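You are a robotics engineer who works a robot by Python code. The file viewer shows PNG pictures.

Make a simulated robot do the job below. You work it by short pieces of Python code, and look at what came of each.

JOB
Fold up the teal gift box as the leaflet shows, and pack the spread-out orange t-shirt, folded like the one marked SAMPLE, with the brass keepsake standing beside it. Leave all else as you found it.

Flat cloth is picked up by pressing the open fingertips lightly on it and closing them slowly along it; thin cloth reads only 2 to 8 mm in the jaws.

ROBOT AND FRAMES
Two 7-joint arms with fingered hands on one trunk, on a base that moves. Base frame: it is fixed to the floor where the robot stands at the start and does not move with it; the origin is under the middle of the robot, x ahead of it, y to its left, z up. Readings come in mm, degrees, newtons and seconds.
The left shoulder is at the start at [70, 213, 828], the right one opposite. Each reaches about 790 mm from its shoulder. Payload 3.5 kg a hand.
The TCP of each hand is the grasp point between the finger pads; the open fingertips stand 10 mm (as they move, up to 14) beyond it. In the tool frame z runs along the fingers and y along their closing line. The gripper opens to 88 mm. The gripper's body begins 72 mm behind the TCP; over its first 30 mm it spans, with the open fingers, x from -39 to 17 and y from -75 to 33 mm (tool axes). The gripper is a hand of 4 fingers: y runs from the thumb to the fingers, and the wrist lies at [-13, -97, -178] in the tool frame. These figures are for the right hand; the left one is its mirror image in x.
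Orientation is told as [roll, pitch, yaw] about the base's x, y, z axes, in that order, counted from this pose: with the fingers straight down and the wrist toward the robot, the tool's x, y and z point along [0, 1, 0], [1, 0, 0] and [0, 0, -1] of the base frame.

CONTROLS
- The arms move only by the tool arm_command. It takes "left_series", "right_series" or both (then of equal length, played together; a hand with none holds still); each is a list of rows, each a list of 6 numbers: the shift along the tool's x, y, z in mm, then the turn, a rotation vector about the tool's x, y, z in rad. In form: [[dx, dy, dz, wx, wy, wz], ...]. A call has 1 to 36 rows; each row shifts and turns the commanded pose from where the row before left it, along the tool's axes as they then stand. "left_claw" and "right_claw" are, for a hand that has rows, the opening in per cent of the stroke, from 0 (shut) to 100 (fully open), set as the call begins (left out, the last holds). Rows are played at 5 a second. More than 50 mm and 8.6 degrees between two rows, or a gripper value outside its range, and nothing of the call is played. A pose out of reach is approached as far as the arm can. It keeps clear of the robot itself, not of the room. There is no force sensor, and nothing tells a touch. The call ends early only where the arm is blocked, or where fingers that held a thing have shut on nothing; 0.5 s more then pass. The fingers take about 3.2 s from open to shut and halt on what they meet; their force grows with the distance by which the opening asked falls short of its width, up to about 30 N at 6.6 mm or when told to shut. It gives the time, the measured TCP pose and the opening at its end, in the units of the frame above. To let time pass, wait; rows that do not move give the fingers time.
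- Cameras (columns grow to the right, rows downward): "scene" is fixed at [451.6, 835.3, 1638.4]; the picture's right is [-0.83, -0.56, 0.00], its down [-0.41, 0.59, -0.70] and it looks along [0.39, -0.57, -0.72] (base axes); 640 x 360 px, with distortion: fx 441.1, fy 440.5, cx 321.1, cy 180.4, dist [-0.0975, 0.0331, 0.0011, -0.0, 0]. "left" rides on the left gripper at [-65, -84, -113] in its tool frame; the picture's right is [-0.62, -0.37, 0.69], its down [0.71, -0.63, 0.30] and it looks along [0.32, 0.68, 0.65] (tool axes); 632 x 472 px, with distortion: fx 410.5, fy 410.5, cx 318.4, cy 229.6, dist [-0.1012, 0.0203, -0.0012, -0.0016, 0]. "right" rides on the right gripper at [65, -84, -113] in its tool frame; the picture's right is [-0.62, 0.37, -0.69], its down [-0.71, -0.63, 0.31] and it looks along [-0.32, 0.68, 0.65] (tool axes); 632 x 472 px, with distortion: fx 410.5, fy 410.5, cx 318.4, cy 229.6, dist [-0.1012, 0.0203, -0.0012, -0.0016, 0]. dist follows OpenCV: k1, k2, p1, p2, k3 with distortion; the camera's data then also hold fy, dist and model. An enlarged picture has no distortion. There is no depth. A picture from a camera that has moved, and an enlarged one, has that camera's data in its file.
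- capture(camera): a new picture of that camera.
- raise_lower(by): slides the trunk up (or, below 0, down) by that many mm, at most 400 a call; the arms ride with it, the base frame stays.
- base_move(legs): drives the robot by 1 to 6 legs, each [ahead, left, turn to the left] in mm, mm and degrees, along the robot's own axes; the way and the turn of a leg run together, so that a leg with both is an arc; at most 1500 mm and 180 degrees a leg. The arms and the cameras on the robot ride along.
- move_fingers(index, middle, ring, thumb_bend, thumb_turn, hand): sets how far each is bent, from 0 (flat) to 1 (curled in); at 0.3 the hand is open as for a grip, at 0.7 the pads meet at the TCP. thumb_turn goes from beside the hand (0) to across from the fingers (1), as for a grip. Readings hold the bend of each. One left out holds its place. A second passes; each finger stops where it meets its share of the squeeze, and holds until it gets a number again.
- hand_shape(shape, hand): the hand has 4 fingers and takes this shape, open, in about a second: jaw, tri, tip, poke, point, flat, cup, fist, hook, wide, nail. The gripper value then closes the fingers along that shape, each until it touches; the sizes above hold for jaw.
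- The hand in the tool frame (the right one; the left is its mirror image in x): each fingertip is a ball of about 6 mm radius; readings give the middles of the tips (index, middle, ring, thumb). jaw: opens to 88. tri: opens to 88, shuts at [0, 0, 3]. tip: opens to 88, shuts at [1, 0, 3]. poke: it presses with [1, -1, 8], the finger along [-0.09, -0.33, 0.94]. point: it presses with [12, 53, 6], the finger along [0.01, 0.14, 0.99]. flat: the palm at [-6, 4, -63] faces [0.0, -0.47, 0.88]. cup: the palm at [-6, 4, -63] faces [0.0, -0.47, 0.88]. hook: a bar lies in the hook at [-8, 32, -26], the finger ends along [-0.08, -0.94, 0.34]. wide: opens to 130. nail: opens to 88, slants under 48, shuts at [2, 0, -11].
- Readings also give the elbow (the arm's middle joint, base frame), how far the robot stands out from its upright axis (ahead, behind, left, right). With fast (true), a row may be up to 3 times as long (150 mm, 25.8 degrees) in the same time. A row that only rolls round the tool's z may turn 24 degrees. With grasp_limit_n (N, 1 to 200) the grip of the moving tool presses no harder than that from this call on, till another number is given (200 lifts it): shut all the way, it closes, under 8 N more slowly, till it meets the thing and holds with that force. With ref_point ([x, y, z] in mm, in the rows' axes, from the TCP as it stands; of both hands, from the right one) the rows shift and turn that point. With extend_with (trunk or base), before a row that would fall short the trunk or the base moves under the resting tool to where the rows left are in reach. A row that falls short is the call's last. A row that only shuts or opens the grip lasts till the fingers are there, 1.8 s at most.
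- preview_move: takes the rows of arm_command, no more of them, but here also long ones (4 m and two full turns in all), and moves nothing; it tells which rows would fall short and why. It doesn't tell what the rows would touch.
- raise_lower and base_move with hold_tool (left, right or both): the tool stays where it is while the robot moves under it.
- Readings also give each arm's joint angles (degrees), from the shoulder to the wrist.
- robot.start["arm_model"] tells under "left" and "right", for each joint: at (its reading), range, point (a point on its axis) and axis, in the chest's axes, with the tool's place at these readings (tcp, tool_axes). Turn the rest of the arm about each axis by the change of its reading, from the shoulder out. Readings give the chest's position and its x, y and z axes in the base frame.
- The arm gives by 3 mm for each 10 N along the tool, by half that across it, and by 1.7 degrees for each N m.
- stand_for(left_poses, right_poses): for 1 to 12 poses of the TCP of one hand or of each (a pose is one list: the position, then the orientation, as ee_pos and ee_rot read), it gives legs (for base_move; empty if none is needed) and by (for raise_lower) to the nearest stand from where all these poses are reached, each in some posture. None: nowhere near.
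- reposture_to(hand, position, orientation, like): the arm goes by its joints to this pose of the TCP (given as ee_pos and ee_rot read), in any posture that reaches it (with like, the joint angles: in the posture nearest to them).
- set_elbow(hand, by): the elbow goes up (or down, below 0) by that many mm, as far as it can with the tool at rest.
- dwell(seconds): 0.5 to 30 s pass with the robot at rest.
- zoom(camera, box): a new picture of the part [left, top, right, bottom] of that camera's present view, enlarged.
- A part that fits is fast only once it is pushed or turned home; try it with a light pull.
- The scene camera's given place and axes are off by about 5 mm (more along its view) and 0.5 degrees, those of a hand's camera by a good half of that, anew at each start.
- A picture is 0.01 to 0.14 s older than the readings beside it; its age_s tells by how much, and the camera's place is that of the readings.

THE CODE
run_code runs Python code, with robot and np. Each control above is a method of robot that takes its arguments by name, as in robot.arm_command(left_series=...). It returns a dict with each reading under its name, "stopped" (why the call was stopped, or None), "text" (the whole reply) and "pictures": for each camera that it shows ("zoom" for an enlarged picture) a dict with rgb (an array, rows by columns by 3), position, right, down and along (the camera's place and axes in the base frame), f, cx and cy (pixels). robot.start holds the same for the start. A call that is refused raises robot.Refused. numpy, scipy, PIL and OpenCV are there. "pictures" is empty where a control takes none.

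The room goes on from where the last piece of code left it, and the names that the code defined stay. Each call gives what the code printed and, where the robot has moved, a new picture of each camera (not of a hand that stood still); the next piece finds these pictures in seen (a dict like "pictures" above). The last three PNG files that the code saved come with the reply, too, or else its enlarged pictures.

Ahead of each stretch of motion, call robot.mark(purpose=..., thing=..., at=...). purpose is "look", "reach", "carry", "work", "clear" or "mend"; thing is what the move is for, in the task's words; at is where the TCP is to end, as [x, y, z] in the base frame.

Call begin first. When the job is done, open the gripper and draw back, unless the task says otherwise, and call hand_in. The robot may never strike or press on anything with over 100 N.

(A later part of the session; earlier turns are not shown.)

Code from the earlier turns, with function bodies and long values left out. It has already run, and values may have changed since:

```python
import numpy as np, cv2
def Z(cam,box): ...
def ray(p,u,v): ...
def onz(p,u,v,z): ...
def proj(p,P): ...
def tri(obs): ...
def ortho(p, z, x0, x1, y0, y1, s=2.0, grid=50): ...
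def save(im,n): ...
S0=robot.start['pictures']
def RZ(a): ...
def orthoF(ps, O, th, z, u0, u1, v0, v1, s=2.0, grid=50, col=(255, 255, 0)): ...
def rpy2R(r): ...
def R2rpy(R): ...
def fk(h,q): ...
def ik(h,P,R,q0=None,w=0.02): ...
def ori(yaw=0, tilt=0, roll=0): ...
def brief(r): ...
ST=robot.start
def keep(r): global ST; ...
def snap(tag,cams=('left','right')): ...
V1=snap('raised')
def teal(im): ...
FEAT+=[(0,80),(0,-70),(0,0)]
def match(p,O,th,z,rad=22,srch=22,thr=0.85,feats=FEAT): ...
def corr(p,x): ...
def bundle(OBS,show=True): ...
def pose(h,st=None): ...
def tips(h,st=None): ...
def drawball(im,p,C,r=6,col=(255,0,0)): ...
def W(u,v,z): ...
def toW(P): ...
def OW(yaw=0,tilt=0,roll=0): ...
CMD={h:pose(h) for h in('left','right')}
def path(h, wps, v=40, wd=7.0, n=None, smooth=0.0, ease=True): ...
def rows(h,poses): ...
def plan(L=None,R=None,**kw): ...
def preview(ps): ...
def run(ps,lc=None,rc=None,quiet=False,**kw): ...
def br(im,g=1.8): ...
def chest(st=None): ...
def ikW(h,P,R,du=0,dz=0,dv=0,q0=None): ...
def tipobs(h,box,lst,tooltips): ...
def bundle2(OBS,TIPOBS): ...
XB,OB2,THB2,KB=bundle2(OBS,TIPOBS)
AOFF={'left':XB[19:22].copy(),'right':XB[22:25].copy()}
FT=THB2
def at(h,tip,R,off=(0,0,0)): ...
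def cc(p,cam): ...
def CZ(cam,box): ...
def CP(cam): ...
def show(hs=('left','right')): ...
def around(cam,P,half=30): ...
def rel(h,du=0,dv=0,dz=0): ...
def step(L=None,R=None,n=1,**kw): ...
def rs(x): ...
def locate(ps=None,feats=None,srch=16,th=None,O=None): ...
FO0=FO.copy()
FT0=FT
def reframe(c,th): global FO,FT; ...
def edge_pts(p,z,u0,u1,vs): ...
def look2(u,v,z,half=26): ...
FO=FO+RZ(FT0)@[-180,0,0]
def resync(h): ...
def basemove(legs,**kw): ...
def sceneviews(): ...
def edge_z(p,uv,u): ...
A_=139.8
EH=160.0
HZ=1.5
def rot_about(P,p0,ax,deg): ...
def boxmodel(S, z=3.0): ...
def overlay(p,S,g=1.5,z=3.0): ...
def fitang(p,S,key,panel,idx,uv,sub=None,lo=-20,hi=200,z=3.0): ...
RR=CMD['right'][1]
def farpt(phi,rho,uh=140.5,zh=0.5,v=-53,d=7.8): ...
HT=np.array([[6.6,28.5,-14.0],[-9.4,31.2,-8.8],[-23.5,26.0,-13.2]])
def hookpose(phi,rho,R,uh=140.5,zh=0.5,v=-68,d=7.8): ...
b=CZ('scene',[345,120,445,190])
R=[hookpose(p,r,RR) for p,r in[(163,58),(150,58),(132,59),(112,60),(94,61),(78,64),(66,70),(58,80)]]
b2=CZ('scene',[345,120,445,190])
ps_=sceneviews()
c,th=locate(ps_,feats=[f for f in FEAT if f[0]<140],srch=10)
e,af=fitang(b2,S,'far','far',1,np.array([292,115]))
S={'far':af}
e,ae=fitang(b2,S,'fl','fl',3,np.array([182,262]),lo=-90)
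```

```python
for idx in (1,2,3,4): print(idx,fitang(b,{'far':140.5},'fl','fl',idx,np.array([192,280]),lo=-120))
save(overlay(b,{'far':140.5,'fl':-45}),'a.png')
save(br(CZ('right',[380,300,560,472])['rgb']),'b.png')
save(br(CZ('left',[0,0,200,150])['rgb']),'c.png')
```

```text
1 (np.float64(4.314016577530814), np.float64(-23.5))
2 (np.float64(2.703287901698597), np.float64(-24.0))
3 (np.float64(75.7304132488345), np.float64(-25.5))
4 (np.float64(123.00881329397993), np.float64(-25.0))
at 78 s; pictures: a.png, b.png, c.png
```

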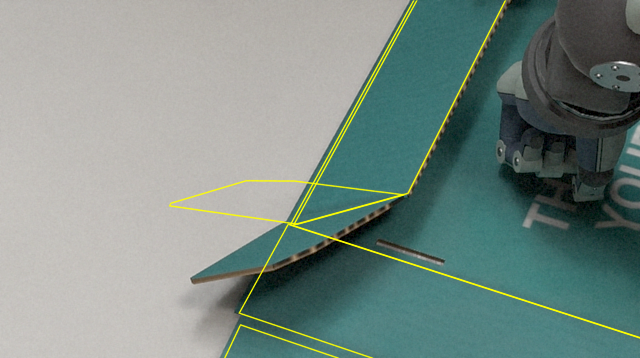

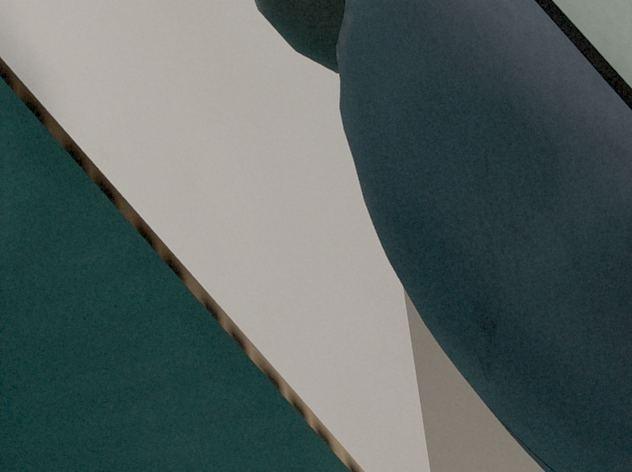

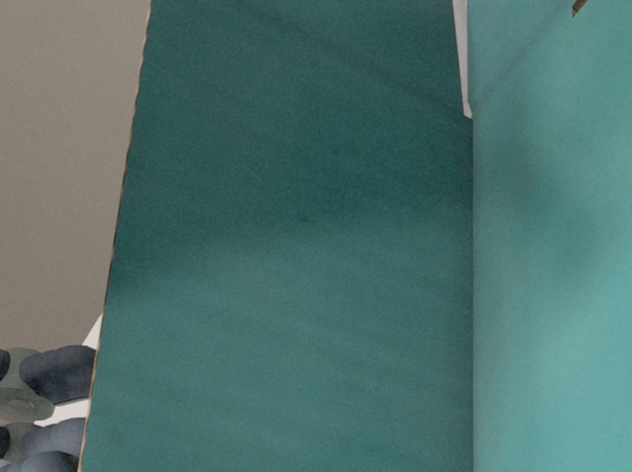

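```python
S={'far':82,'fl':-12,'fr':-12}
def seg(a,b,r,n=4,name=''): return [(np.array(a,float)+(np.array(b,float)-np.array(a,float))*t,r,name) for t in np.linspace(0,1,n)]
BODY=seg((-22,0,-72),(6,0,-72),17,3,'palm')+seg((-22,-22,-92),(6,-22,-92),20,3,'palm')+seg((-20,-42,-108),(0,-42,-108),24,2,'palm')+[(np.array([-13,-64,-134.]),42,'flange'),(np.array([-13,-97,-178.]),50,'wrist'),(np.array([69,-92,-121.]),29,'cam'),(np.array([35,-82,-135.]),22,'cam')]
FFLAT=seg((7,18,-57),(8,77,-16),7,6,'fing')+seg((-8,20,-57),(-8,87,-13),7,6,'fing')+seg((-24,18,-57),(-27,74,-13),7,6,'fing')
TNAIL=[(np.array([0,-26,-11.]),6,'tip')]+seg((0,-35,-14.5),(0,-44,-18),7,2,'ip')+seg((0,-44,-26),(0,-44,-44),8,3,'thumb')+seg((2,-43,-58),(5,-40,-85),13,3,'thumb')
FIST=seg((7,22,-55),(5,20,-20),8,4,'fing')+seg((-8,24,-55),(-8,22,-18),8,4,'fing')+seg((-24,22,-55),(-22,18,-22),8,4,'fing')+seg((17,15,-19),(14,-3,-18),8,3,'thumb')+seg((12,-15,-35),(5,-40,-85),13,4,'thumb')
MODELS={'thumb':BODY+FFLAT+TNAIL,'fist':BODY+FIST}
def spheres(h,P,R,model):
    m=MODELS[model]; C=np.array([c for c,_,_ in m]); 
    if h=='left': C=C*[-1,1,1]
    return toW(P+AOFF[h]+C@R.T),np.array([r for _,r,_ in m]),[n for _,_,n in m]
def polydist(P,X):
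    n=np.cross(P[1]-P[0],P[-1]-P[0]); n/=np.linalg.norm(n); e1=(P[1]-P[0])/np.linalg.norm(P[1]-P[0]); e2=np.cross(n,e1)
    Q=np.c_[(P-P[0])@e1,(P-P[0])@e2].astype(np.float32); out=[]
    for x in X:
        d=cv2.pointPolygonTest(Q,(float((x-P[0])@e1),float((x-P[0])@e2)),True); out.append(np.hypot(max(0,-d),(x-P[0])@n))
    return np.array(out)
def clearance(h,pr,model,S,skip=(),other=None):
    C,r,nm=spheres(h,*pr,model); res=[]
    for k,P in boxmodel(S,1.5).items():
        d=polydist(P,C)-r-1.5
        for i in range(len(C)):
            if (nm[i],k) not in skip: res.append((round(float(d[i]),1),nm[i],k))
    T=(C@RZ(FT).T+FO-FO0)@RZ(FT0)
    dt=np.hypot(np.maximum(0,-276-T[:,0]),np.maximum(0,T[:,2]))-r
    res+=[(round(float(dt[i]),1),nm[i],'table') for i in range(len(C))]
    if other:
        C2,r2,n2=spheres(*other); D=np.linalg.norm(C[:,None]-C2[None],axis=2)-r[:,None]-r2[None]; i,j=np.unravel_index(D.argmin(),D.shape); res.append((round(float(D[i,j]),1),nm[i],'other '+n2[j]))
    res.sort(); out=[]
    for x in res:
        if all(x[1:]!=y[1:] for y in out): out.append(x)
        if len(out)==3: break
    return out
TT=[0,-26,-11]
def nearpt(phi,rho,v,d=7.5,uh=-139.8,zh=1.0):
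    a=np.radians(phi); return (uh-rho*np.cos(a)-d*np.sin(a),v,zh+rho*np.sin(a)-d*np.cos(a))
print('robot',toW(chest()[0]))
for du,dz in[(0,0),(0,80),(-50,0),(-50,50)]:
    print('--',du,dz)
    for yaw,v,tl in((0,-90,12),(25,-90,12),(40,-70,12),(25,-130,15)):
        R=OW(yaw,tl); print(yaw,v,tl,ikW('right',at('right',nearpt(0,80,v,12),R,TT)[0],R,du,dz)[:2],ikW('right',at('right',nearpt(135,60,v),R,TT)[0],R,du,dz)[:2])
    R=OW(0,15); print('far ear',ikW('right',at('right',(195,-250,40),R,TT)[0],R,du,dz)[:2],'near ear',ikW('right',at('right',(-190,-250,40),R,TT)[0],R,du,dz)[:2],'L near ear',ikW('left',at('left',(-190,250,40),R,TT)[0],R,du,dz)[:2])
```

```text
robot [-494.66546267   16.99221323  356.5       ]
-- 0 0
0 -90 12 (array([ 85.,  17.,  22., 142., -15., 105., -39.]), np.float64(0.0)) (array([119., -21.,  20., 137.,  54.,  53.,  65.]), np.float64(0.1))
25 -90 12 (array([ 70.,  32.,  55., 142.,  82.,  95.,   8.]), np.float64(3.2)) (array([118.,  19.,   6., 137., -26.,  57., -56.]), np.float64(0.0))
40 -70 12 (array([  67.,   44.,   28.,  141.,  -70.,   49., -147.]), np.float64(0.1)) (array([117.,  23.,   8., 133., -30.,  43., -73.]), np.float64(0.0))
25 -130 15 (array([ 77.,  29.,  37., 142.,  82., 106.,  22.]), np.float64(4.1)) (array([114.,  39.,   4., 138., -41.,  50., -87.]), np.float64(0.1))
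far ear (array([104.,  15.,  -3.,  65.,  -8.,  13.,  -8.]), np.float64(0.0)) near ear (array([  95.,   68.,   -7.,  142.,  -82.,   41., -127.]), np.float64(27.7)) L near ear (array([ 95.,  28.,  34., 142.,  82.,  88.,  37.]), np.float64(13.2))
-- 0 80
0 -90 12 (array([ 74.,  15.,  24., 126.,  -4.,  99., -28.]), np.float64(0.0)) (array([ 98., -14.,  19., 123.,  65.,  60.,  63.]), np.float64(0.1))
25 -90 12 (array([ 83., -18.,  -1., 127.,   8.,  93.,   6.]), np.float64(0.0)) (array([101.,  -0.,  -7., 123., -49.,  62., -54.]), np.float64(0.1))
40 -70 12 (array([  65.,   29.,   17.,  122.,  -75.,   47., -129.]), np.float64(0.1)) (array([100.,  15.,   3., 121., -46.,  46., -77.]), np.float64(0.0))
25 -130 15 (array([ 77., -19.,  -9., 127.,  13., 101.,  17.]), np.float64(0.0)) (array([ 94.,  28.,   2., 123., -60.,  51., -91.]), np.float64(0.0))
far ear (array([88., 14., -1., 50., -9., 13., -6.]), np.float64(0.0)) near ear (array([ 85.,  -5., -18., 134.,  12., 100.,  33.]), np.float64(0.0)) L near ear (array([ 93., -12.,  -8., 131.,   6.,  89.,  17.]), np.float64(0.0))
-- -50 0
0 -90 12 (array([ 87.,  29.,  29., 137., -15.,  94., -52.]), np.float64(0.0)) (array([121.,  -8.,  18., 128.,  38.,  50.,  36.]), np.float64(0.0))
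25 -90 12 (array([102., -21.,   7., 137.,  36.,  84.,  35.]), np.float64(0.1)) (array([121.,  12.,   4., 127., -20.,  48., -41.]), np.float64(0.0))
40 -70 12 (array([  90.,   33.,   14.,  135.,  -55.,   50., -112.]), np.float64(0.1)) (array([120.,  16.,   5., 124., -28.,  35., -60.]), np.float64(0.0))
25 -130 15 (array([  75.,   51.,   21.,  137.,  -72.,   47., -135.]), np.float64(0.1)) (array([119.,  24.,  -1., 128., -35.,  45., -63.]), np.float64(0.0))
far ear (array([92., 14., -0., 39., -7., -1., -6.]), np.float64(0.0)) near ear (array([ 109.,   56.,  -13.,  142.,  -75.,   52., -111.]), np.float64(0.5)) L near ear (array([106.,  30.,  -1., 137., -62.,  65., -88.]), np.float64(0.1))
-- -50 50
0 -90 12 (array([ 80.,  25.,  30., 128.,  -3.,  91., -38.]), np.float64(0.0)) (array([109.,  -3.,  20., 121.,  43.,  55.,  32.]), np.float64(0.0))
25 -90 12 (array([  74.,   28.,   15.,  125.,  -79.,   59., -120.]), np.float64(0.1)) (array([111.,   6.,   0., 120., -29.,  52., -42.]), np.float64(0.0))
40 -70 12 (array([  83.,   24.,    9.,  124.,  -63.,   50., -108.]), np.float64(0.1)) (array([109.,  12.,   3., 117., -36.,  38., -62.]), np.float64(0.0))
25 -130 15 (array([  70.,   42.,   17.,  126.,  -77.,   47., -126.]), np.float64(0.1)) (array([108.,  19.,  -3., 121., -45.,  48., -65.]), np.float64(0.0))
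far ear (array([76., 14.,  5., 18., -7., -8., -6.]), np.float64(0.1)) near ear (array([  90.,   62.,    5.,  133.,  -71.,   51., -113.]), np.float64(0.1)) L near ear (array([ 95.,  12., -11., 127., -78.,  69., -80.]), np.float64(0.1))
at 78 s; pictures: none, as the robot has not moved
```

```python
robot.mark(purpose='reach',thing='near long wall of the teal gift box',at=at('right',(-230,-95,-10),OW(8,12),TT)[0].tolist())
def lift(by,hold=None):
    kw={'hold_tool':hold} if hold else {}
    r=keep(robot.raise_lower(by=by,**kw)); print('stopped',r['stopped'],r['chest position'])
    for h in CMD: resync(h)
lift(80,'left'); show()
keep(robot.hand_shape(shape='nail',hand='right'))
RN=OW(8,12)
ps=plan(R=[at('right',(-120,-100,110),RN,TT),at('right',(-228,-95,45),RN,TT)],smooth=1.0)
preview(ps); run(ps,rc=45)
keep(robot.move_fingers(index=0,middle=0,ring=0,hand='right')); show(); print(ST['right_bend'])
```

```text
stopped None [176.9, -211.4, 1236.9]
left tcp [14.3 82.2 -5.3] err [0.  0.  0.4] rot err [0. 0. 0.] gap 80.6 q [ 88.   5.  37.  69.  10. -12. -80.]
   tips [[11.7, 76.2, 43.6], [21.8, 84.0, 43.1], [34.4, 90.8, 47.8], [6.7, 58.6, 10.6]] tool [[-5.4, -3.6, -48.9], [7.2, -6.2, -48.1], [21.4, -7.6, -52.7], [-17.2, 15.2, -18.4]]
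right tcp [169.7 -56.1 126.7] err [0.  0.  0.4] rot err [0. 0. 0.] gap 39.7 q [113.  -6.   7.  80.   9.  15.   7.]
   tips [[194.8, -48.2, 145.0], [199.4, -61.9, 140.6], [194.6, -78.0, 144.7], [200.2, -12.0, 168.1]] tool [[6.6, 28.3, -13.5], [-7.4, 31.3, -8.7], [-23.1, 26.3, -14.0], [42.8, 39.9, -34.2]]
every row is in reach
right fingertips at the last pose, as now bent (base frame): [[531.0, -267.0, 854.0], [478.0, -292.0, 883.0], [477.0, -306.0, 887.0], [440.0, -286.0, 833.0]]
t 85.2 chest z 1238.8
right tcp [-200.6  -91.8   40.5] err [-0.  -0.6  0.8] rot err [ 0.4 -0.  -0.1] gap 40.0 q [ 47.  42.  76. 138.  68. 103. -14.]
   tips [[-177.9, -87.0, 56.9], [-210.9, -100.9, 78.0], [-213.7, -114.4, 84.0], [-228.3, -94.6, 45.5]] tool [[1.7, 26.1, -11.2], [-7.4, -3.3, -39.1], [-20.3, -6.6, -46.1], [1.0, -26.2, -10.7]]
left tcp [14.2 81.9 -5.3] err [-0.  -0.3  0.4] rot err [ 0.1 -0.  -0.1] gap 80.6 q [ 88.   5.  36.  69.   9. -13. -81.]
   tips [[11.4, 78.0, 44.0], [21.8, 83.6, 43.1], [34.3, 90.3, 47.8], [8.4, 59.6, 8.9]] tool [[-4.6, -5.7, -49.0], [7.2, -6.2, -48.1], [21.4, -7.6, -52.7], [-15.0, 15.1, -16.8]]
right tcp [-200.2  -92.3   40.6] err [ 0.4 -1.2  0.9] rot err [ 0.4  0.1 -0.1] gap 69.4 q [ 47.  43.  77. 138.  68. 103. -14.]
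   tips [[-146.5, -77.5, 62.0], [-184.8, -98.5, 54.4], [-189.5, -113.5, 61.0], [-229.4, -95.3, 45.8]] tool [[7.5, 58.4, -9.4], [-8.1, 17.0, -10.6], [-22.3, 11.8, -18.5], [1.1, -27.6, -11.2]]
[0.27, 0.71, 0.74, 0.39, 1.0]
at 86 s; pictures: scene, right
```

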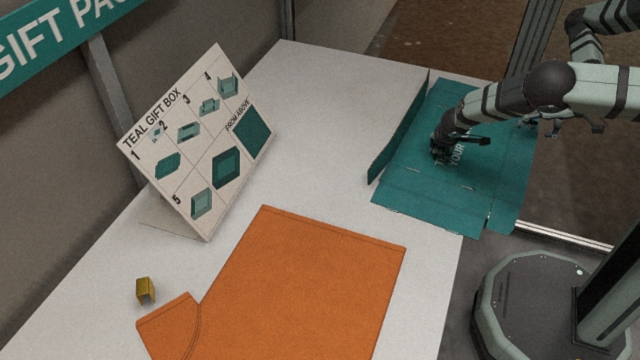

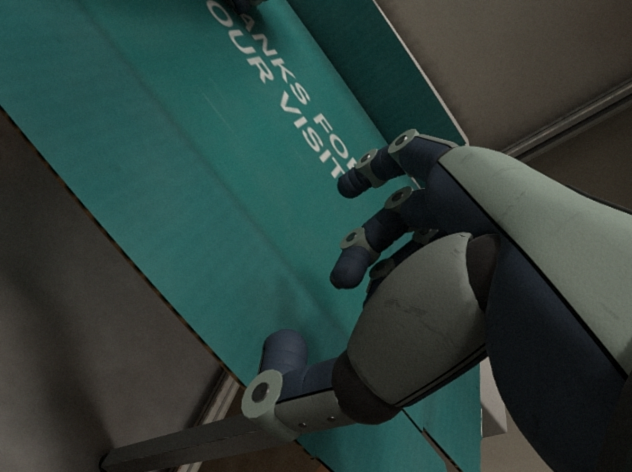

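```python
def toT(P): return (np.asarray(P,float)-FO0)@RZ(FT0)
print('elbows',toT(ST['right_elbow']).round(),toT(ST['left_elbow']).round(),ST['stands out']); print(ST['text'])
p=CP('right'); save(overlay(p,S),'a.png')
b=around('scene',W(-200,-95,60),110); save(br(b['rgb']),'b.png')
```

```text
elbows [-457. -328.  270.] [-333.  288.  404.] [570.0, 260.0, 300.0, 460.0]
t: 86.5
left_ee_pos: [671.6, -75.5, 792.0]
left_ee_rot: [-0.4, 9.4, -56.6]
left_finger_gap: 80.6
left_shape: fist
left_bend: [1.0, 1.0, 1.0, 0.86, 0.85]
left_fingertips: [[-4.6, -5.7, -49.0], [7.2, -6.2, -48.1], [21.4, -7.6, -52.7], [-15.0, 15.1, -16.8]]
left_joint angles: [88.1, 5.3, 36.5, 68.6, 9.4, -12.8, -80.6]
left_elbow: [480.1, 87.0, 1206.1]
right_ee_pos: [484.9, -282.3, 846.1]
right_ee_rot: [0.4, -12.0, 15.7]
right_finger_gap: 69.4
right_shape: fingers
right_bend: [0.27, 0.71, 0.74, 0.39, 1.0]
right_fingertips: [[7.5, 58.4, -9.4], [-8.1, 17.0, -10.6], [-22.3, 11.8, -18.5], [1.1, -27.6, -11.2]]
right_joint angles: [46.6, 42.6, 76.6, 138.5, 68.4, 102.7, -14.1]
right_elbow: [494.0, -541.0, 1072.0]
trunk travel left (down, up): [-802.0, 38.0]
robot x, y, heading: [178.0, -213.0, 13.2]
stands out: [570.0, 260.0, 300.0, 460.0]
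chest position: [175.7, -212.7, 1238.8]
chest axes: [[0.9744, 0.2246, -0.0004], [-0.2246, 0.9744, 0.0005], [0.0005, -0.0004, 1.0]]
at 86 s; pictures: a.png, b.png
```

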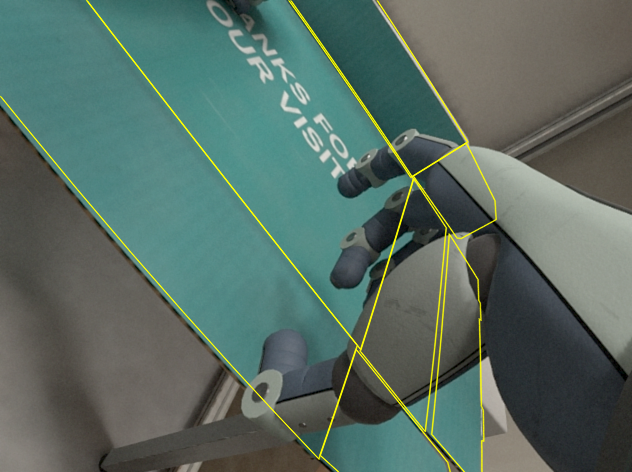

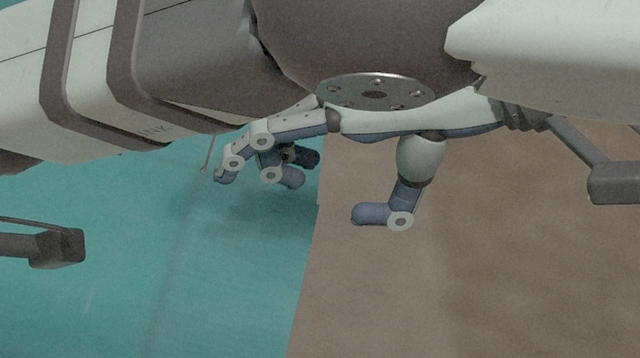

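```python
keep(robot.dwell(seconds=1.5)); print(ST['right_bend'],ST['right_fingertips'])
```

```text
[0.01, 0.18, 0.23, 0.39, 1.0] [[9.9, 80.0, -21.0], [-9.4, 68.1, -5.6], [-26.0, 59.0, -9.5], [1.1, -27.6, -11.2]]
at 88 s; pictures: scene, right
```

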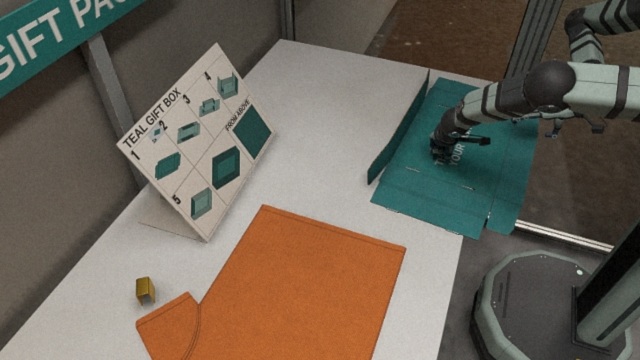

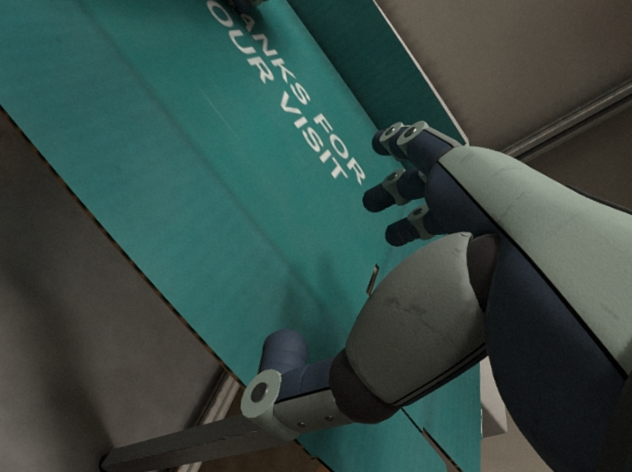

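```python
TT=[1.1,-27.6,-11.2]
RN=OW(8,12)
ps=plan(L=[rel('left',0,0,-4)],R=[at('right',(-229,-92,-9),RN,TT),at('right',(-206,-92,-9),RN,TT)],v=[14,8],smooth=0.25)
preview(ps); run(ps); print('elbows',toT(ST['right_elbow']).round(),ST['stands out'])
p=CZ('right',[160,250,400,450]); save(overlay(p,S),'a.png')
b=around('scene',W(-205,-92,0),50); save(br(b['rgb']),'b.png')
```

```text
every row is in reach
left fingertips at the last pose, as now bent (base frame): [[669.0, -79.0, 830.0], [679.0, -70.0, 829.0], [690.0, -62.0, 834.0], [668.0, -96.0, 795.0]]
right fingertips at the last pose, as now bent (base frame): [[577.0, -246.0, 829.0], [573.0, -267.0, 812.0], [569.0, -286.0, 814.0], [480.0, -283.0, 797.0]]
t 90.2 chest z 1238.8
left tcp [15.3 81.9 -6.5] err [ 1.1 -0.3  3.2] rot err [-0.1 -0.2 -0. ] gap 80.6 q [ 88.   5.  36.  68.   9. -13. -81.]
   tips [[13.2, 76.9, 42.8], [22.8, 83.8, 42.0], [35.3, 90.6, 46.6], [8.7, 57.7, 10.0]] tool [[-4.4, -4.2, -49.2], [7.2, -6.2, -48.1], [21.4, -7.6, -52.7], [-16.5, 16.1, -19.1]]
right tcp [-177.1  -89.6  -13.8] err [-0.3 -0.6  0.4] rot err [ 0.4 -0.  -0.1] gap 94.1 q [ 63.  26.  50. 124.  67.  97.  11.]
   tips [[-104.9, -69.8, 23.7], [-93.3, -85.5, 21.3], [-98.7, -106.5, 21.6], [-206.8, -92.3, -8.4]] tool [[9.9, 80.4, -21.1], [-7.2, 89.1, -16.9], [-27.3, 81.1, -19.0], [1.4, -28.0, -11.5]]
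elbows [-387. -258.  296.] [570.0, 260.0, 300.0, 390.0]
at 90 s; pictures: scene, right, a.png, b.png
```

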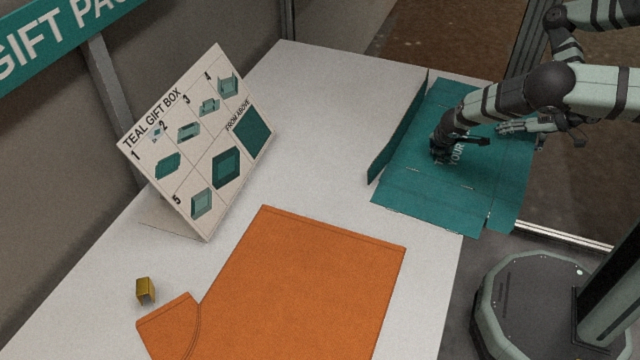

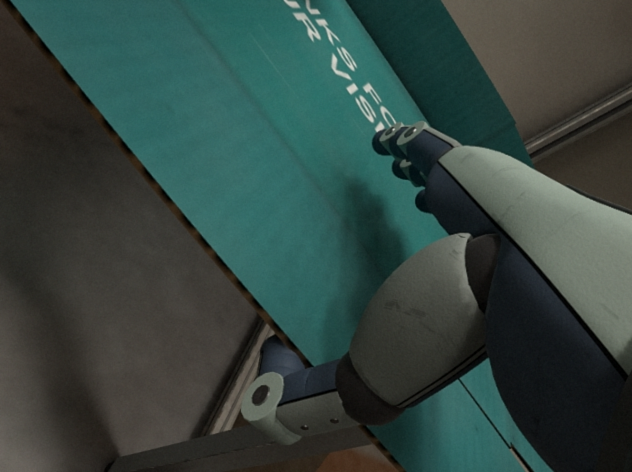

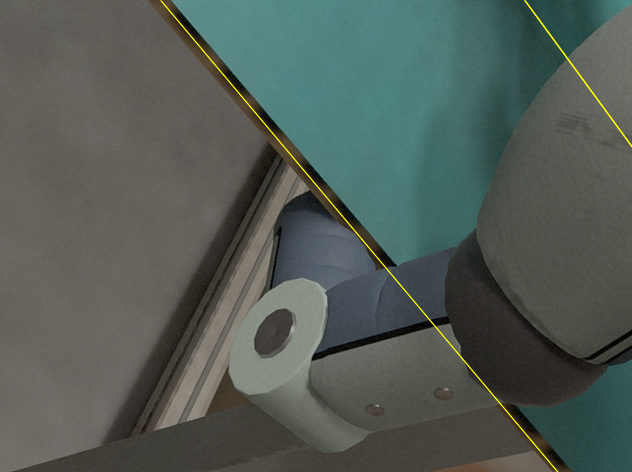

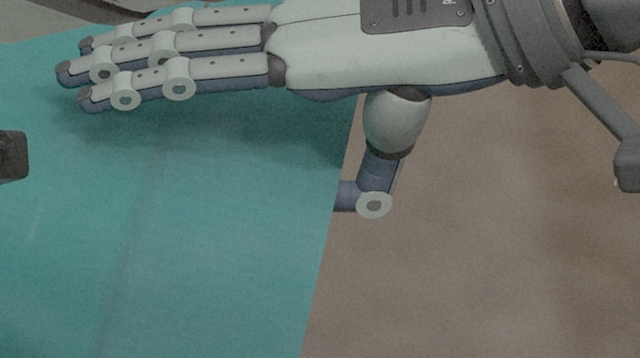

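```python
robot.mark(purpose='work',thing='near long wall of the teal gift box, folded up and creased over',at=W(-70,-90,42).tolist())
TT=[1.3,-27.8,-11.4]
R=[at('right',nearpt(p,r,-92,uh=-138.8),RN,TT) for p,r in[(3,65),(12,63.5),(26,62),(44,61),(64,60),(84,60),(103,60),(119,60),(130,60),(135,60),(135,60)]]
run({'right':R}); show(['left'])
S['near']=135
b=CZ('scene',[440,165,550,240]); save(overlay(b,S),'a.png')
```

```text
t 92.8 chest z 1238.8
right tcp [-73.9 -88.2  45.1] err [-1.7  0.9  1.7] rot err [0.2 0.3 0.3] gap 95.4 q [102.   3.  20. 125.  35.  69.  17.]
   tips [[-1.6, -67.9, 82.1], [10.1, -83.5, 79.7], [4.8, -104.6, 80.0], [-104.4, -90.9, 50.0]] tool [[9.9, 80.4, -21.1], [-7.2, 89.1, -16.9], [-27.3, 81.1, -19.0], [1.8, -28.9, -11.0]]
left tcp [19.5 81.8 -6.4] err [ 5.2 -0.4  3.3] rot err [-0.2 -0.5  0.5] gap 80.6 q [ 88.   5.  37.  67.   9. -13. -80.]
   tips [[17.1, 76.8, 42.9], [26.6, 83.9, 42.1], [39.0, 90.7, 46.8], [13.0, 57.6, 10.0]] tool [[-4.4, -4.2, -49.2], [7.2, -6.2, -48.1], [21.4, -7.6, -52.7], [-16.5, 16.1, -19.1]]
at 93 s; pictures: scene, right, left, a.png
```

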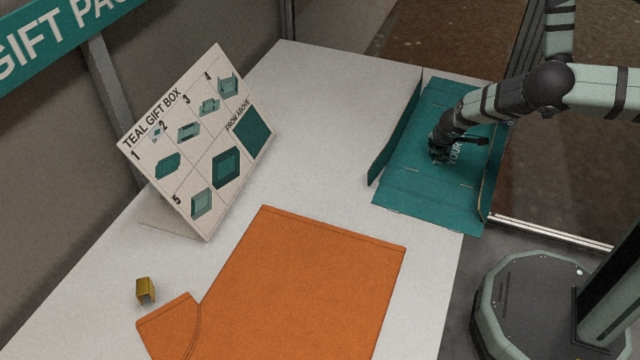

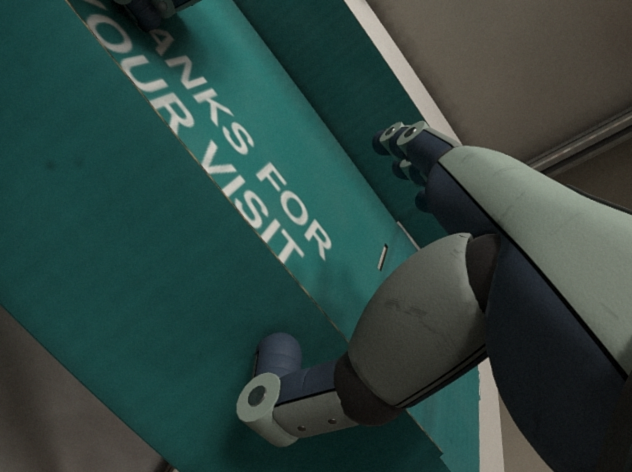

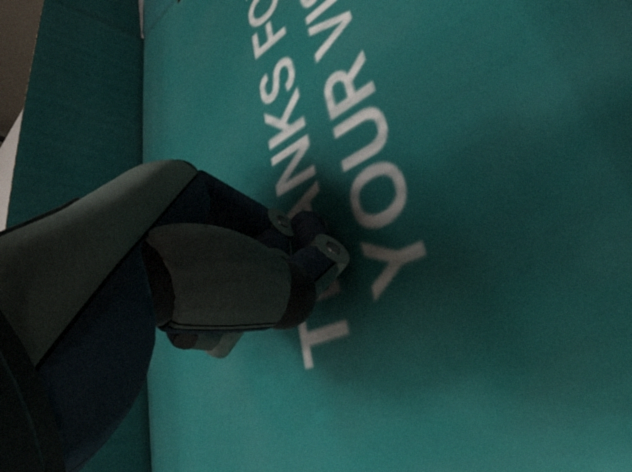

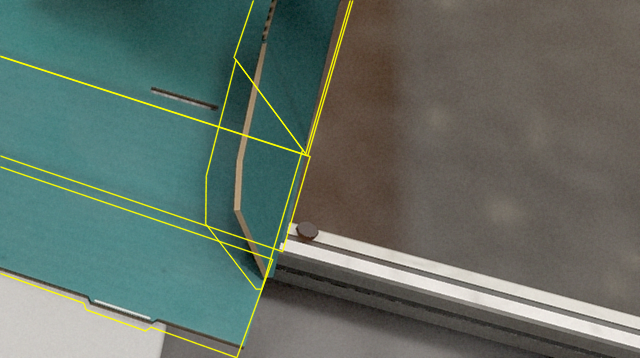

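```python
INF=[f for f in FEAT if abs(f[0])<100 and abs(f[1])<170]
LF=[f for f in FEAT if abs(f[0])<140 and f[1]>150]
def locate_h(cam,feats=INF,srch=22,rad=16,thr=0.8):
    q=CP(cam); m=match(q,FO[:2],FT,FO[2]+3,rad=rad,srch=srch,feats=feats,thr=thr)
    if len(m)<2: print(cam,'few',len(m)); return None
    A=np.array([(f[0]+1j*f[1])*KB for f,_,_ in m]); B=np.array([complex(*toW(onz(q,*uv,FO[2]+3))[:2]) for _,uv,_ in m]); ok=np.ones(len(A),bool)
    for it in range(4):
        a=A[ok];b=B[ok]; k=np.vdot(a-a.mean(),b-b.mean()); k/=abs(k); c=b.mean()-k*a.mean(); e=abs(k*A+c-B); ok=e<max(1.5,np.median(e)*2)
    print(cam,'n',ok.sum(),'shift',np.round(c,1),'turn',np.degrees(np.angle(k)).round(2),'res',e[ok].mean().round(2)); return c,np.angle(k)
locate_h('left'); locate_h('right')
ps_=sceneviews(); c,th=locate(ps_,feats=list(set(INF+LF)),srch=22); reframe(c,th)
print('blank in table frame',((FO-FO0)@RZ(FT0)).round(1),np.degrees(FT-FT0).round(2))
b=CZ('scene',[440,165,550,240]); e,an=fitang(b,S,'near','near',1,np.array([263,42])); print(e,an); S['near']=an
save(overlay(b,S),'a.png'); save(overlay(CP('right'),S),'b.png'); save(overlay(CZ('scene',[345,60,545,240]),S),'c.png'); show()
```

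```text
left n 4 shift (6.4-6.6j) turn 2.23 res 0.19
right n 8 shift (8.4-4.1j) turn 2.53 res 0.91
n 8 shift (9.5-2.2j) turn 1.96 res 0.97
blank in table frame [-193.8    2.6    0. ] -2.79
1.6174927153687553 120.0
left tcp [12.8 83.6 -6.4] err [ 5.2 -0.6  3.3] rot err [-0.2 -0.5  0.5] gap 80.6 q [ 88.   5.  37.  67.   9. -13. -80.]
   tips [[10.3, 78.7, 42.9], [20.0, 85.4, 42.1], [32.6, 91.8, 46.8], [5.5, 59.6, 10.0]] tool [[-4.4, -4.2, -49.2], [7.2, -6.2, -48.1], [21.4, -7.6, -52.7], [-16.5, 16.1, -19.1]]
right tcp [-86.3 -83.2  45.1] err [-1.7  1.   1.7] rot err [0.3 0.3 0.3] gap 95.4 q [102.   3.  20. 125.  35.  69.  17.]
   tips [[-13.4, -65.4, 82.1], [-2.2, -81.3, 79.7], [-8.2, -102.2, 80.0], [-116.9, -84.8, 50.0]] tool [[9.9, 80.4, -21.1], [-7.2, 89.1, -16.9], [-27.3, 81.1, -19.0], [1.8, -28.9, -11.0]]
at 93 s; pictures: a.png, b.png, c.png
```

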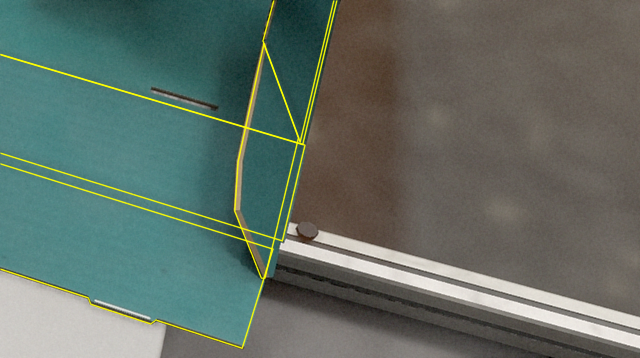

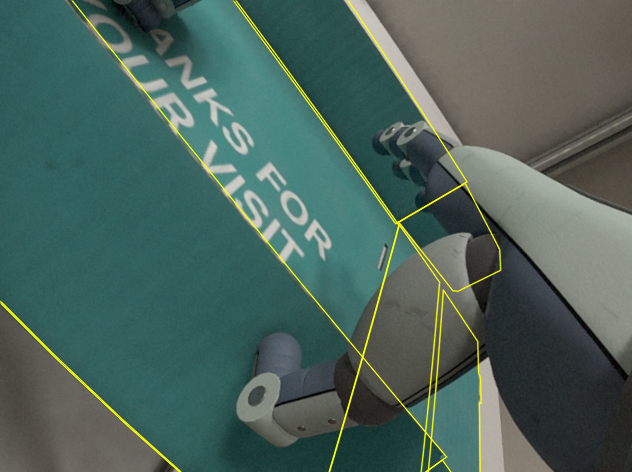

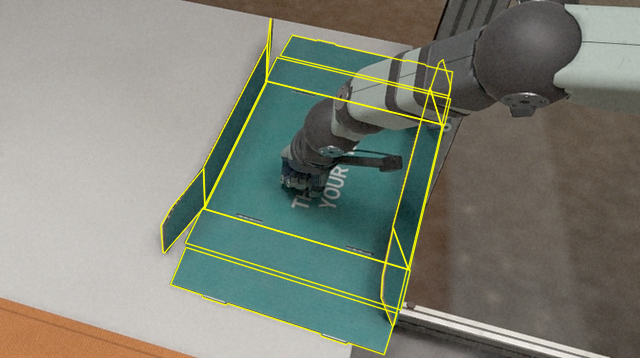

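```python
RN=CMD['right'][1]
R=[at('right',p,RN,TT) for p in[(-112,-85,49.5),(-106,-85,46.5),(-101,-85,43),(-98.5,-85,41),(-98.5,-85,41)]]
L=[rel('left',0,0,-2.5)]*5
run({'left':L,'right':R})
ps_=sceneviews(); c,th=locate(ps_,feats=list(set(INF+LF)),srch=12); reframe(c,th)
b=CZ('scene',[440,165,550,240]); S['near']=136; save(overlay(b,S),'a.png')
```

```text
t 94.1 chest z 1238.7
left tcp [13.4 83.1 -6.5] err [ 5.8 -1.1  5.7] rot err [-0.3 -0.6  0.5] gap 80.6 q [ 87.   5.  37.  67.   9. -13. -80.]
   tips [[10.9, 78.2, 42.8], [20.6, 84.9, 42.0], [33.2, 91.4, 46.7], [6.1, 59.1, 10.0]] tool [[-4.4, -4.2, -49.2], [7.2, -6.2, -48.1], [21.4, -7.6, -52.7], [-16.5, 16.1, -19.1]]
right tcp [-72.7 -82.7  37.8] err [-3.7  0.5  2.2] rot err [0.2 0.5 0.2] gap 95.7 q [103.  -1.  15. 122.  26.  66.  14.]
   tips [[0.4, -65.0, 74.5], [11.6, -81.0, 72.1], [5.5, -101.9, 72.4], [-103.2, -84.2, 42.8]] tool [[9.9, 80.4, -21.1], [-7.2, 89.1, -16.9], [-27.3, 81.1, -19.0], [1.8, -28.9, -11.0]]
n 8 shift (0.2+0.1j) turn 0.05 res 1.04
at 94 s; pictures: scene, right, a.png
```

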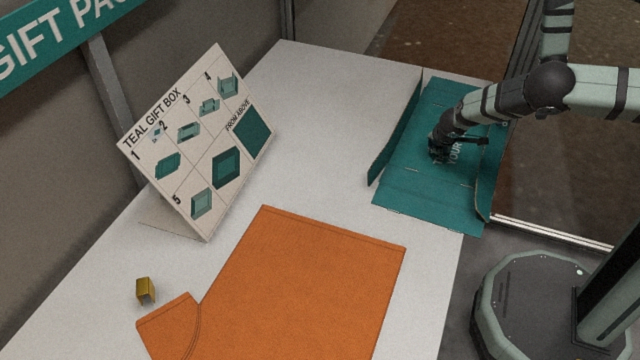

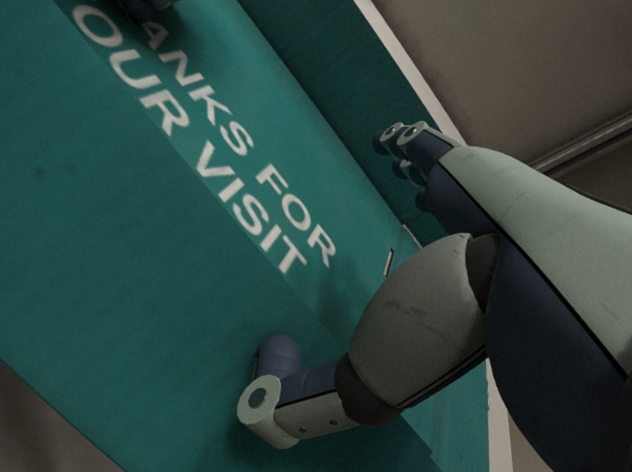

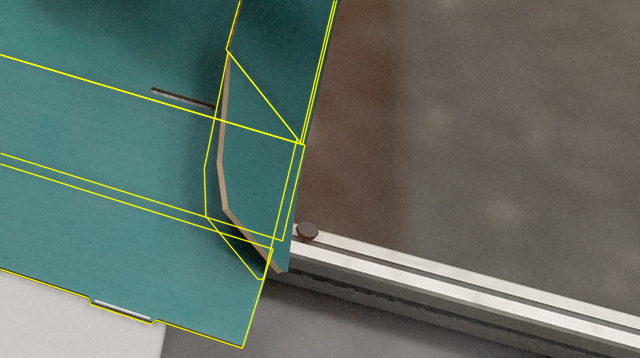

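```python
keep(robot.dwell(seconds=12)); show()
R=[at('right',nearpt(p,r,-86-s,d=5.5),RN,TT) for p,r,s in[(132,58,0),(120,58,0),(104,59,0),(88,60,0),(74,62,3),(62,66,10),(55,72,16)]]
run({'right':R})
b=CZ('scene',[440,165,550,240]); S['near']=85; save(overlay(b,S),'a.png')
b2=CZ('scene',[345,120,445,190]); save(overlay(b2,S),'b.png')
```

```text
left tcp [13.6 82.4 -6.3] err [ 6.1 -1.7  5.9] rot err [-0.3 -0.6  0.5] gap 80.6 q [ 87.   5.  37.  67.   9. -13. -80.]
   tips [[11.1, 77.5, 43.0], [20.8, 84.2, 42.2], [33.4, 90.7, 46.9], [6.8, 60.0, 8.6]] tool [[-4.4, -4.2, -49.2], [7.2, -6.2, -48.1], [21.4, -7.6, -52.7], [-15.4, 15.1, -17.4]]
right tcp [-72.7 -82.9  37.7] err [-3.5  0.3  2.1] rot err [0.2 0.6 0.2] gap 95.7 q [103.  -1.  15. 122.  26.  66.  14.]
   tips [[0.5, -65.3, 74.3], [11.6, -81.3, 71.8], [5.5, -102.1, 72.2], [-104.7, -84.6, 42.7]] tool [[9.9, 80.4, -21.1], [-7.2, 89.1, -16.9], [-27.3, 81.1, -19.0], [1.8, -30.4, -11.2]]
t 108.7 chest z 1237.7
right tcp [-154.7 -100.5   51.9] err [ 1.4 -0.3  0.4] rot err [0.1 0.1 0.3] gap 93.1 q [ 74.  38.  56. 136.  66.  88.   0.]
   tips [[-81.9, -82.5, 89.1], [-70.7, -98.5, 86.8], [-76.7, -119.4, 87.2], [-183.5, -102.8, 57.8]] tool [[9.9, 80.4, -21.1], [-7.2, 89.1, -16.9], [-27.3, 81.1, -19.0], [0.9, -27.1, -11.8]]
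at 109 s; pictures: scene, right, a.png, b.png
```

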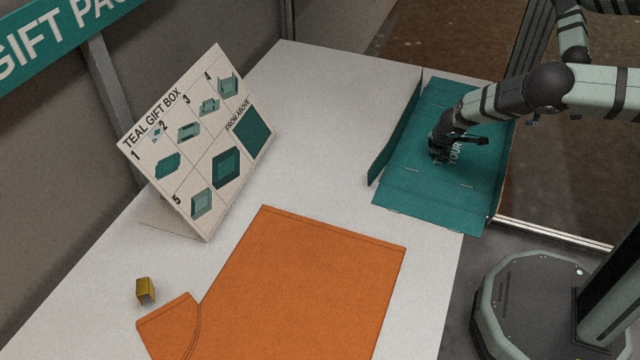

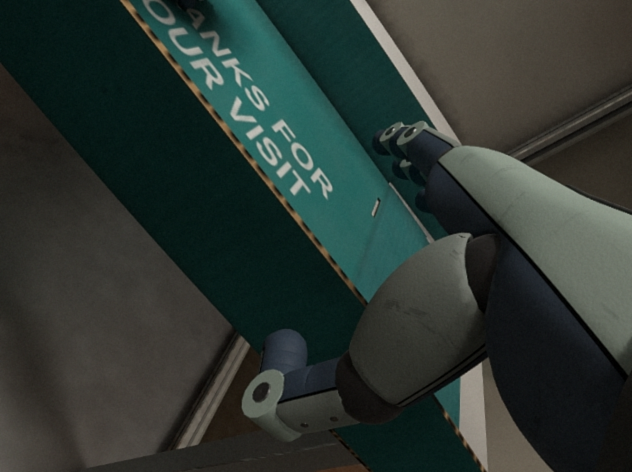

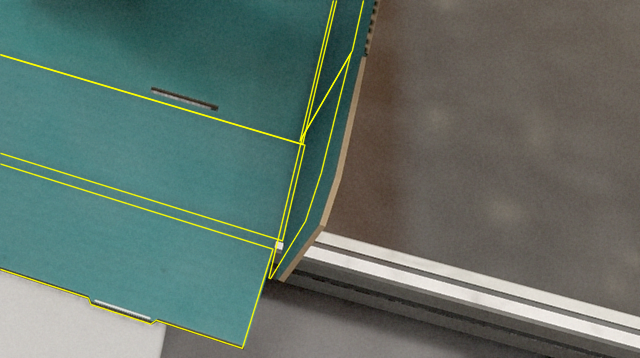

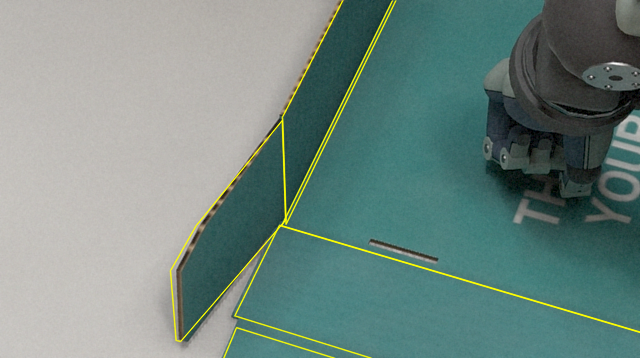

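```python
ps_=sceneviews(); c,th=locate(ps_,feats=list(set(INF+LF)),srch=12); reframe(c,th)
b=CZ('scene',[440,165,550,240]); e,an=fitang(b,S,'near','near',1,np.array([364,56])); print(e,an); S['near']=an
print(fitang(b,S,'nl','nl',3,np.array([322,230]),lo=-60)); S['nl']=S['nr']=-2
TNAIL=[(np.array([1,-27.6,-11.3]),6,'tip')]+seg((1,-36,-13.5),(1,-45,-16),7,2,'ip')+seg((1,-45,-26),(1,-45,-42),7.5,3,'thumb')+seg((2,-43,-58),(5,-40,-85),13,3,'thumb')
FFLAT=seg((7,18,-57),(10,80,-21),7,6,'fing')+seg((-8,20,-57),(-7,89,-17),7,6,'fing')+seg((-24,18,-57),(-27,81,-19),7,6,'fing')
MODELS['thumb']=BODY+FFLAT+TNAIL
def earframe(S,ear,ang,s):
    su=1 if ear[0]=='f' else -1; sv=1 if ear[1]=='l' else -1; w=np.radians(S['far' if su>0 else 'near']); a=np.radians(ang)
    up=np.array([su*np.cos(w),0,np.sin(w)]); nin=np.array([-su*np.sin(w),0,np.cos(w)]); ev=np.array([0,sv,0.])
    return np.array([su*A_,sv*EH,HZ])+s*up, ev*np.cos(a)+nin*np.sin(a), ev*np.sin(a)-nin*np.cos(a)
def touchpose(h,O,e,n,rho,R,gap=0,nsph=4):
    C=np.array([c for c,_,_ in TNAIL[:nsph]]); r=np.array([x for _,x,_ in TNAIL[:nsph]])
    if h=='left': C=C*[-1,1,1]
    Cw=C@R.T@RZ(FT); ref=Cw[1]; off=((Cw-ref)@n-r).min()
    X=O+rho*e+(1.5+gap-off)*n
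    return at(h,X,R,C[1])
def earpose(h,ear,ang,R,rho=80,s=36,gap=0): return touchpose(h,*earframe(S,ear,ang,s),rho,R,gap)
RE=OW(8,18)
for ear in('nr','fr'):
    for a in(-10,30,60,90,120,148):
        T=dict(S); T[ear]=a
        if ear=='fr': T['nr']=85
        pr=earpose('right',ear,a,RE); print(ear,a,toW(pr[0]+AOFF['right']).round(),clearance('right',pr,'thumb',T,skip=[('tip',ear),('ip',ear)],other=('left',*pose('left'),'fist')),ikW('right',*pr)[:3])
```

```text
n 8 shift (1.3-0.1j) turn 0.23 res 0.89
1.9550123575500435 79.5
(np.float64(3.0986217814982875), np.float64(-2.0))
nr -10 [-137. -232.   30.] [(15.9, 'palm', 'nr'), (16.7, 'thumb', 'nr'), (26.2, 'fing', 'nr')] (array([  80.,   58.,    8.,  124.,  -74.,   40., -115.]), np.float64(0.0), array([-263., -412.,  379.]))
nr 30 [ -82. -233.   40.] [(16.2, 'thumb', 'nr'), (17.8, 'palm', 'nr'), (30.2, 'fing', 'nr')] (array([ 94.,  45.,  -3., 119., -65.,  46., -92.]), np.float64(0.0), array([-208., -373.,  422.]))
nr 60 [ -46. -207.   47.] [(10.2, 'thumb', 'nr'), (19.8, 'palm', 'nr'), (28.5, 'fing', 'nr')] (array([ 99.,  28., -10., 116., -60.,  54., -71.]), np.float64(0.0), array([-160., -301.,  448.]))
nr 90 [ -30. -164.   50.] [(1.4, 'thumb', 'nr'), (21.9, 'palm', 'nr'), (28.0, 'fing', 'nr')] (array([100.,  -7., -23., 116., -45.,  68., -24.]), np.float64(0.0), array([-133., -134.,  461.]))
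nr 120 [ -34. -127.   49.] [(-0.4, 'thumb', 'nr'), (26.6, 'palm', 'nr'), (33.8, 'cam', 'near')] (array([104.,  -8., -10., 119., -19.,  69.,  -8.]), np.float64(0.0), array([-137., -123.,  478.]))
nr 148 [-52. -97.  46.] [(-1.4, 'thumb', 'nr'), (30.1, 'thumb', 'near'), (32.5, 'palm', 'nr')] (array([103.,  -1.,   5., 121.,  -1.,  72.,  -6.]), np.float64(0.0), array([-133., -150.,  476.]))
fr -10 [ 219. -231.   30.] [(-7.0, 'thumb', 'fr'), (24.7, 'ip', 'table'), (25.5, 'palm', 'fr')] (array([ 81.,  14.,  -2.,  37., -18.,  10., -11.]), np.float64(0.0), array([-145., -232.,  361.]))
fr 30 [ 160. -235.   39.] [(-5.7, 'thumb', 'fr'), (25.5, 'palm', 'fr'), (30.0, 'ip', 'Ri')] (array([ 94.,  16.,  -6.,  66., -23.,  25., -19.]), np.float64(0.0), array([-138., -241.,  426.]))
fr 60 [ 121. -208.   44.] [(-2.9, 'thumb', 'fr'), (21.6, 'palm', 'fr'), (28.0, 'fing', 'fr')] (array([ 99.,  13.,  -7.,  82., -22.,  35., -21.]), np.float64(0.0), array([-136., -229.,  454.]))
fr 90 [ 104. -164.   47.] [(1.4, 'thumb', 'fr'), (13.7, 'fing', 'far'), (17.6, 'fing', 'fr')] (array([102.,   8.,  -4.,  89., -17.,  40., -18.]), np.float64(0.0), array([-133., -202.,  467.]))
fr 120 [ 108. -127.   46.] [(12.0, 'thumb', 'fr'), (14.2, 'fing', 'far'), (18.8, 'fing', 'fr')] (array([102.,   4.,   1.,  88.,  -9.,  41., -12.]), np.float64(0.0), array([-131., -179.,  466.]))
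fr 148 [128. -96.  43.] [(15.4, 'fing', 'far'), (18.6, 'thumb', 'fr'), (21.4, 'palm', 'fr')] (array([99.,  1.,  4., 82., -3., 37., -8.]), np.float64(0.0), array([-130., -160.,  456.]))
at 109 s; pictures: 338_zoom.png, 339_zoom.png, 340_zoom.png
```

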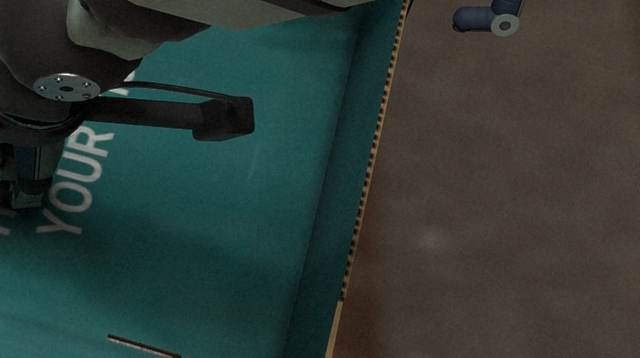

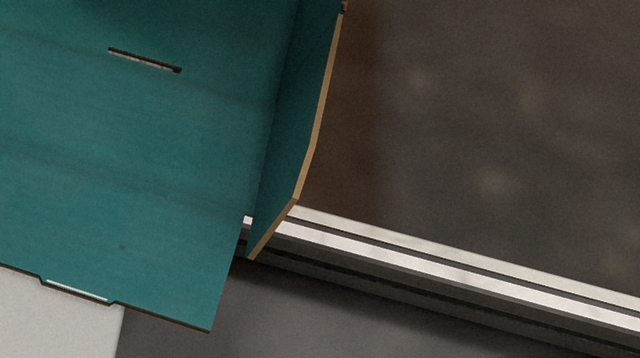

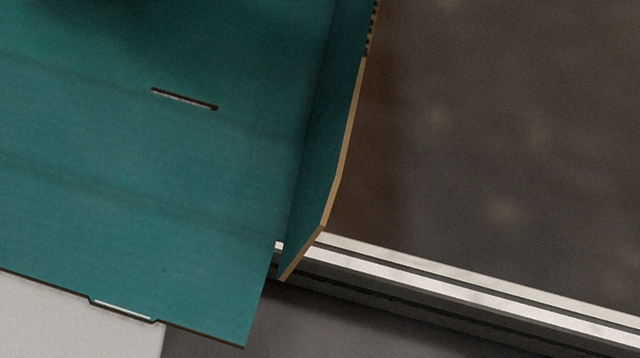

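```python
im=np.hstack([orthoF(cc(S0['scene'],'scene'),FO0[:2],FT0,10,-900,100,-750,-150,0.9,100),orthoF(cc(V1['right'],'right'),FO0[:2],FT0,10,-900,100,-750,-150,0.9,100)])
save(br(im),'a.png')
```

```text
at 109 s; pictures: a.png
```

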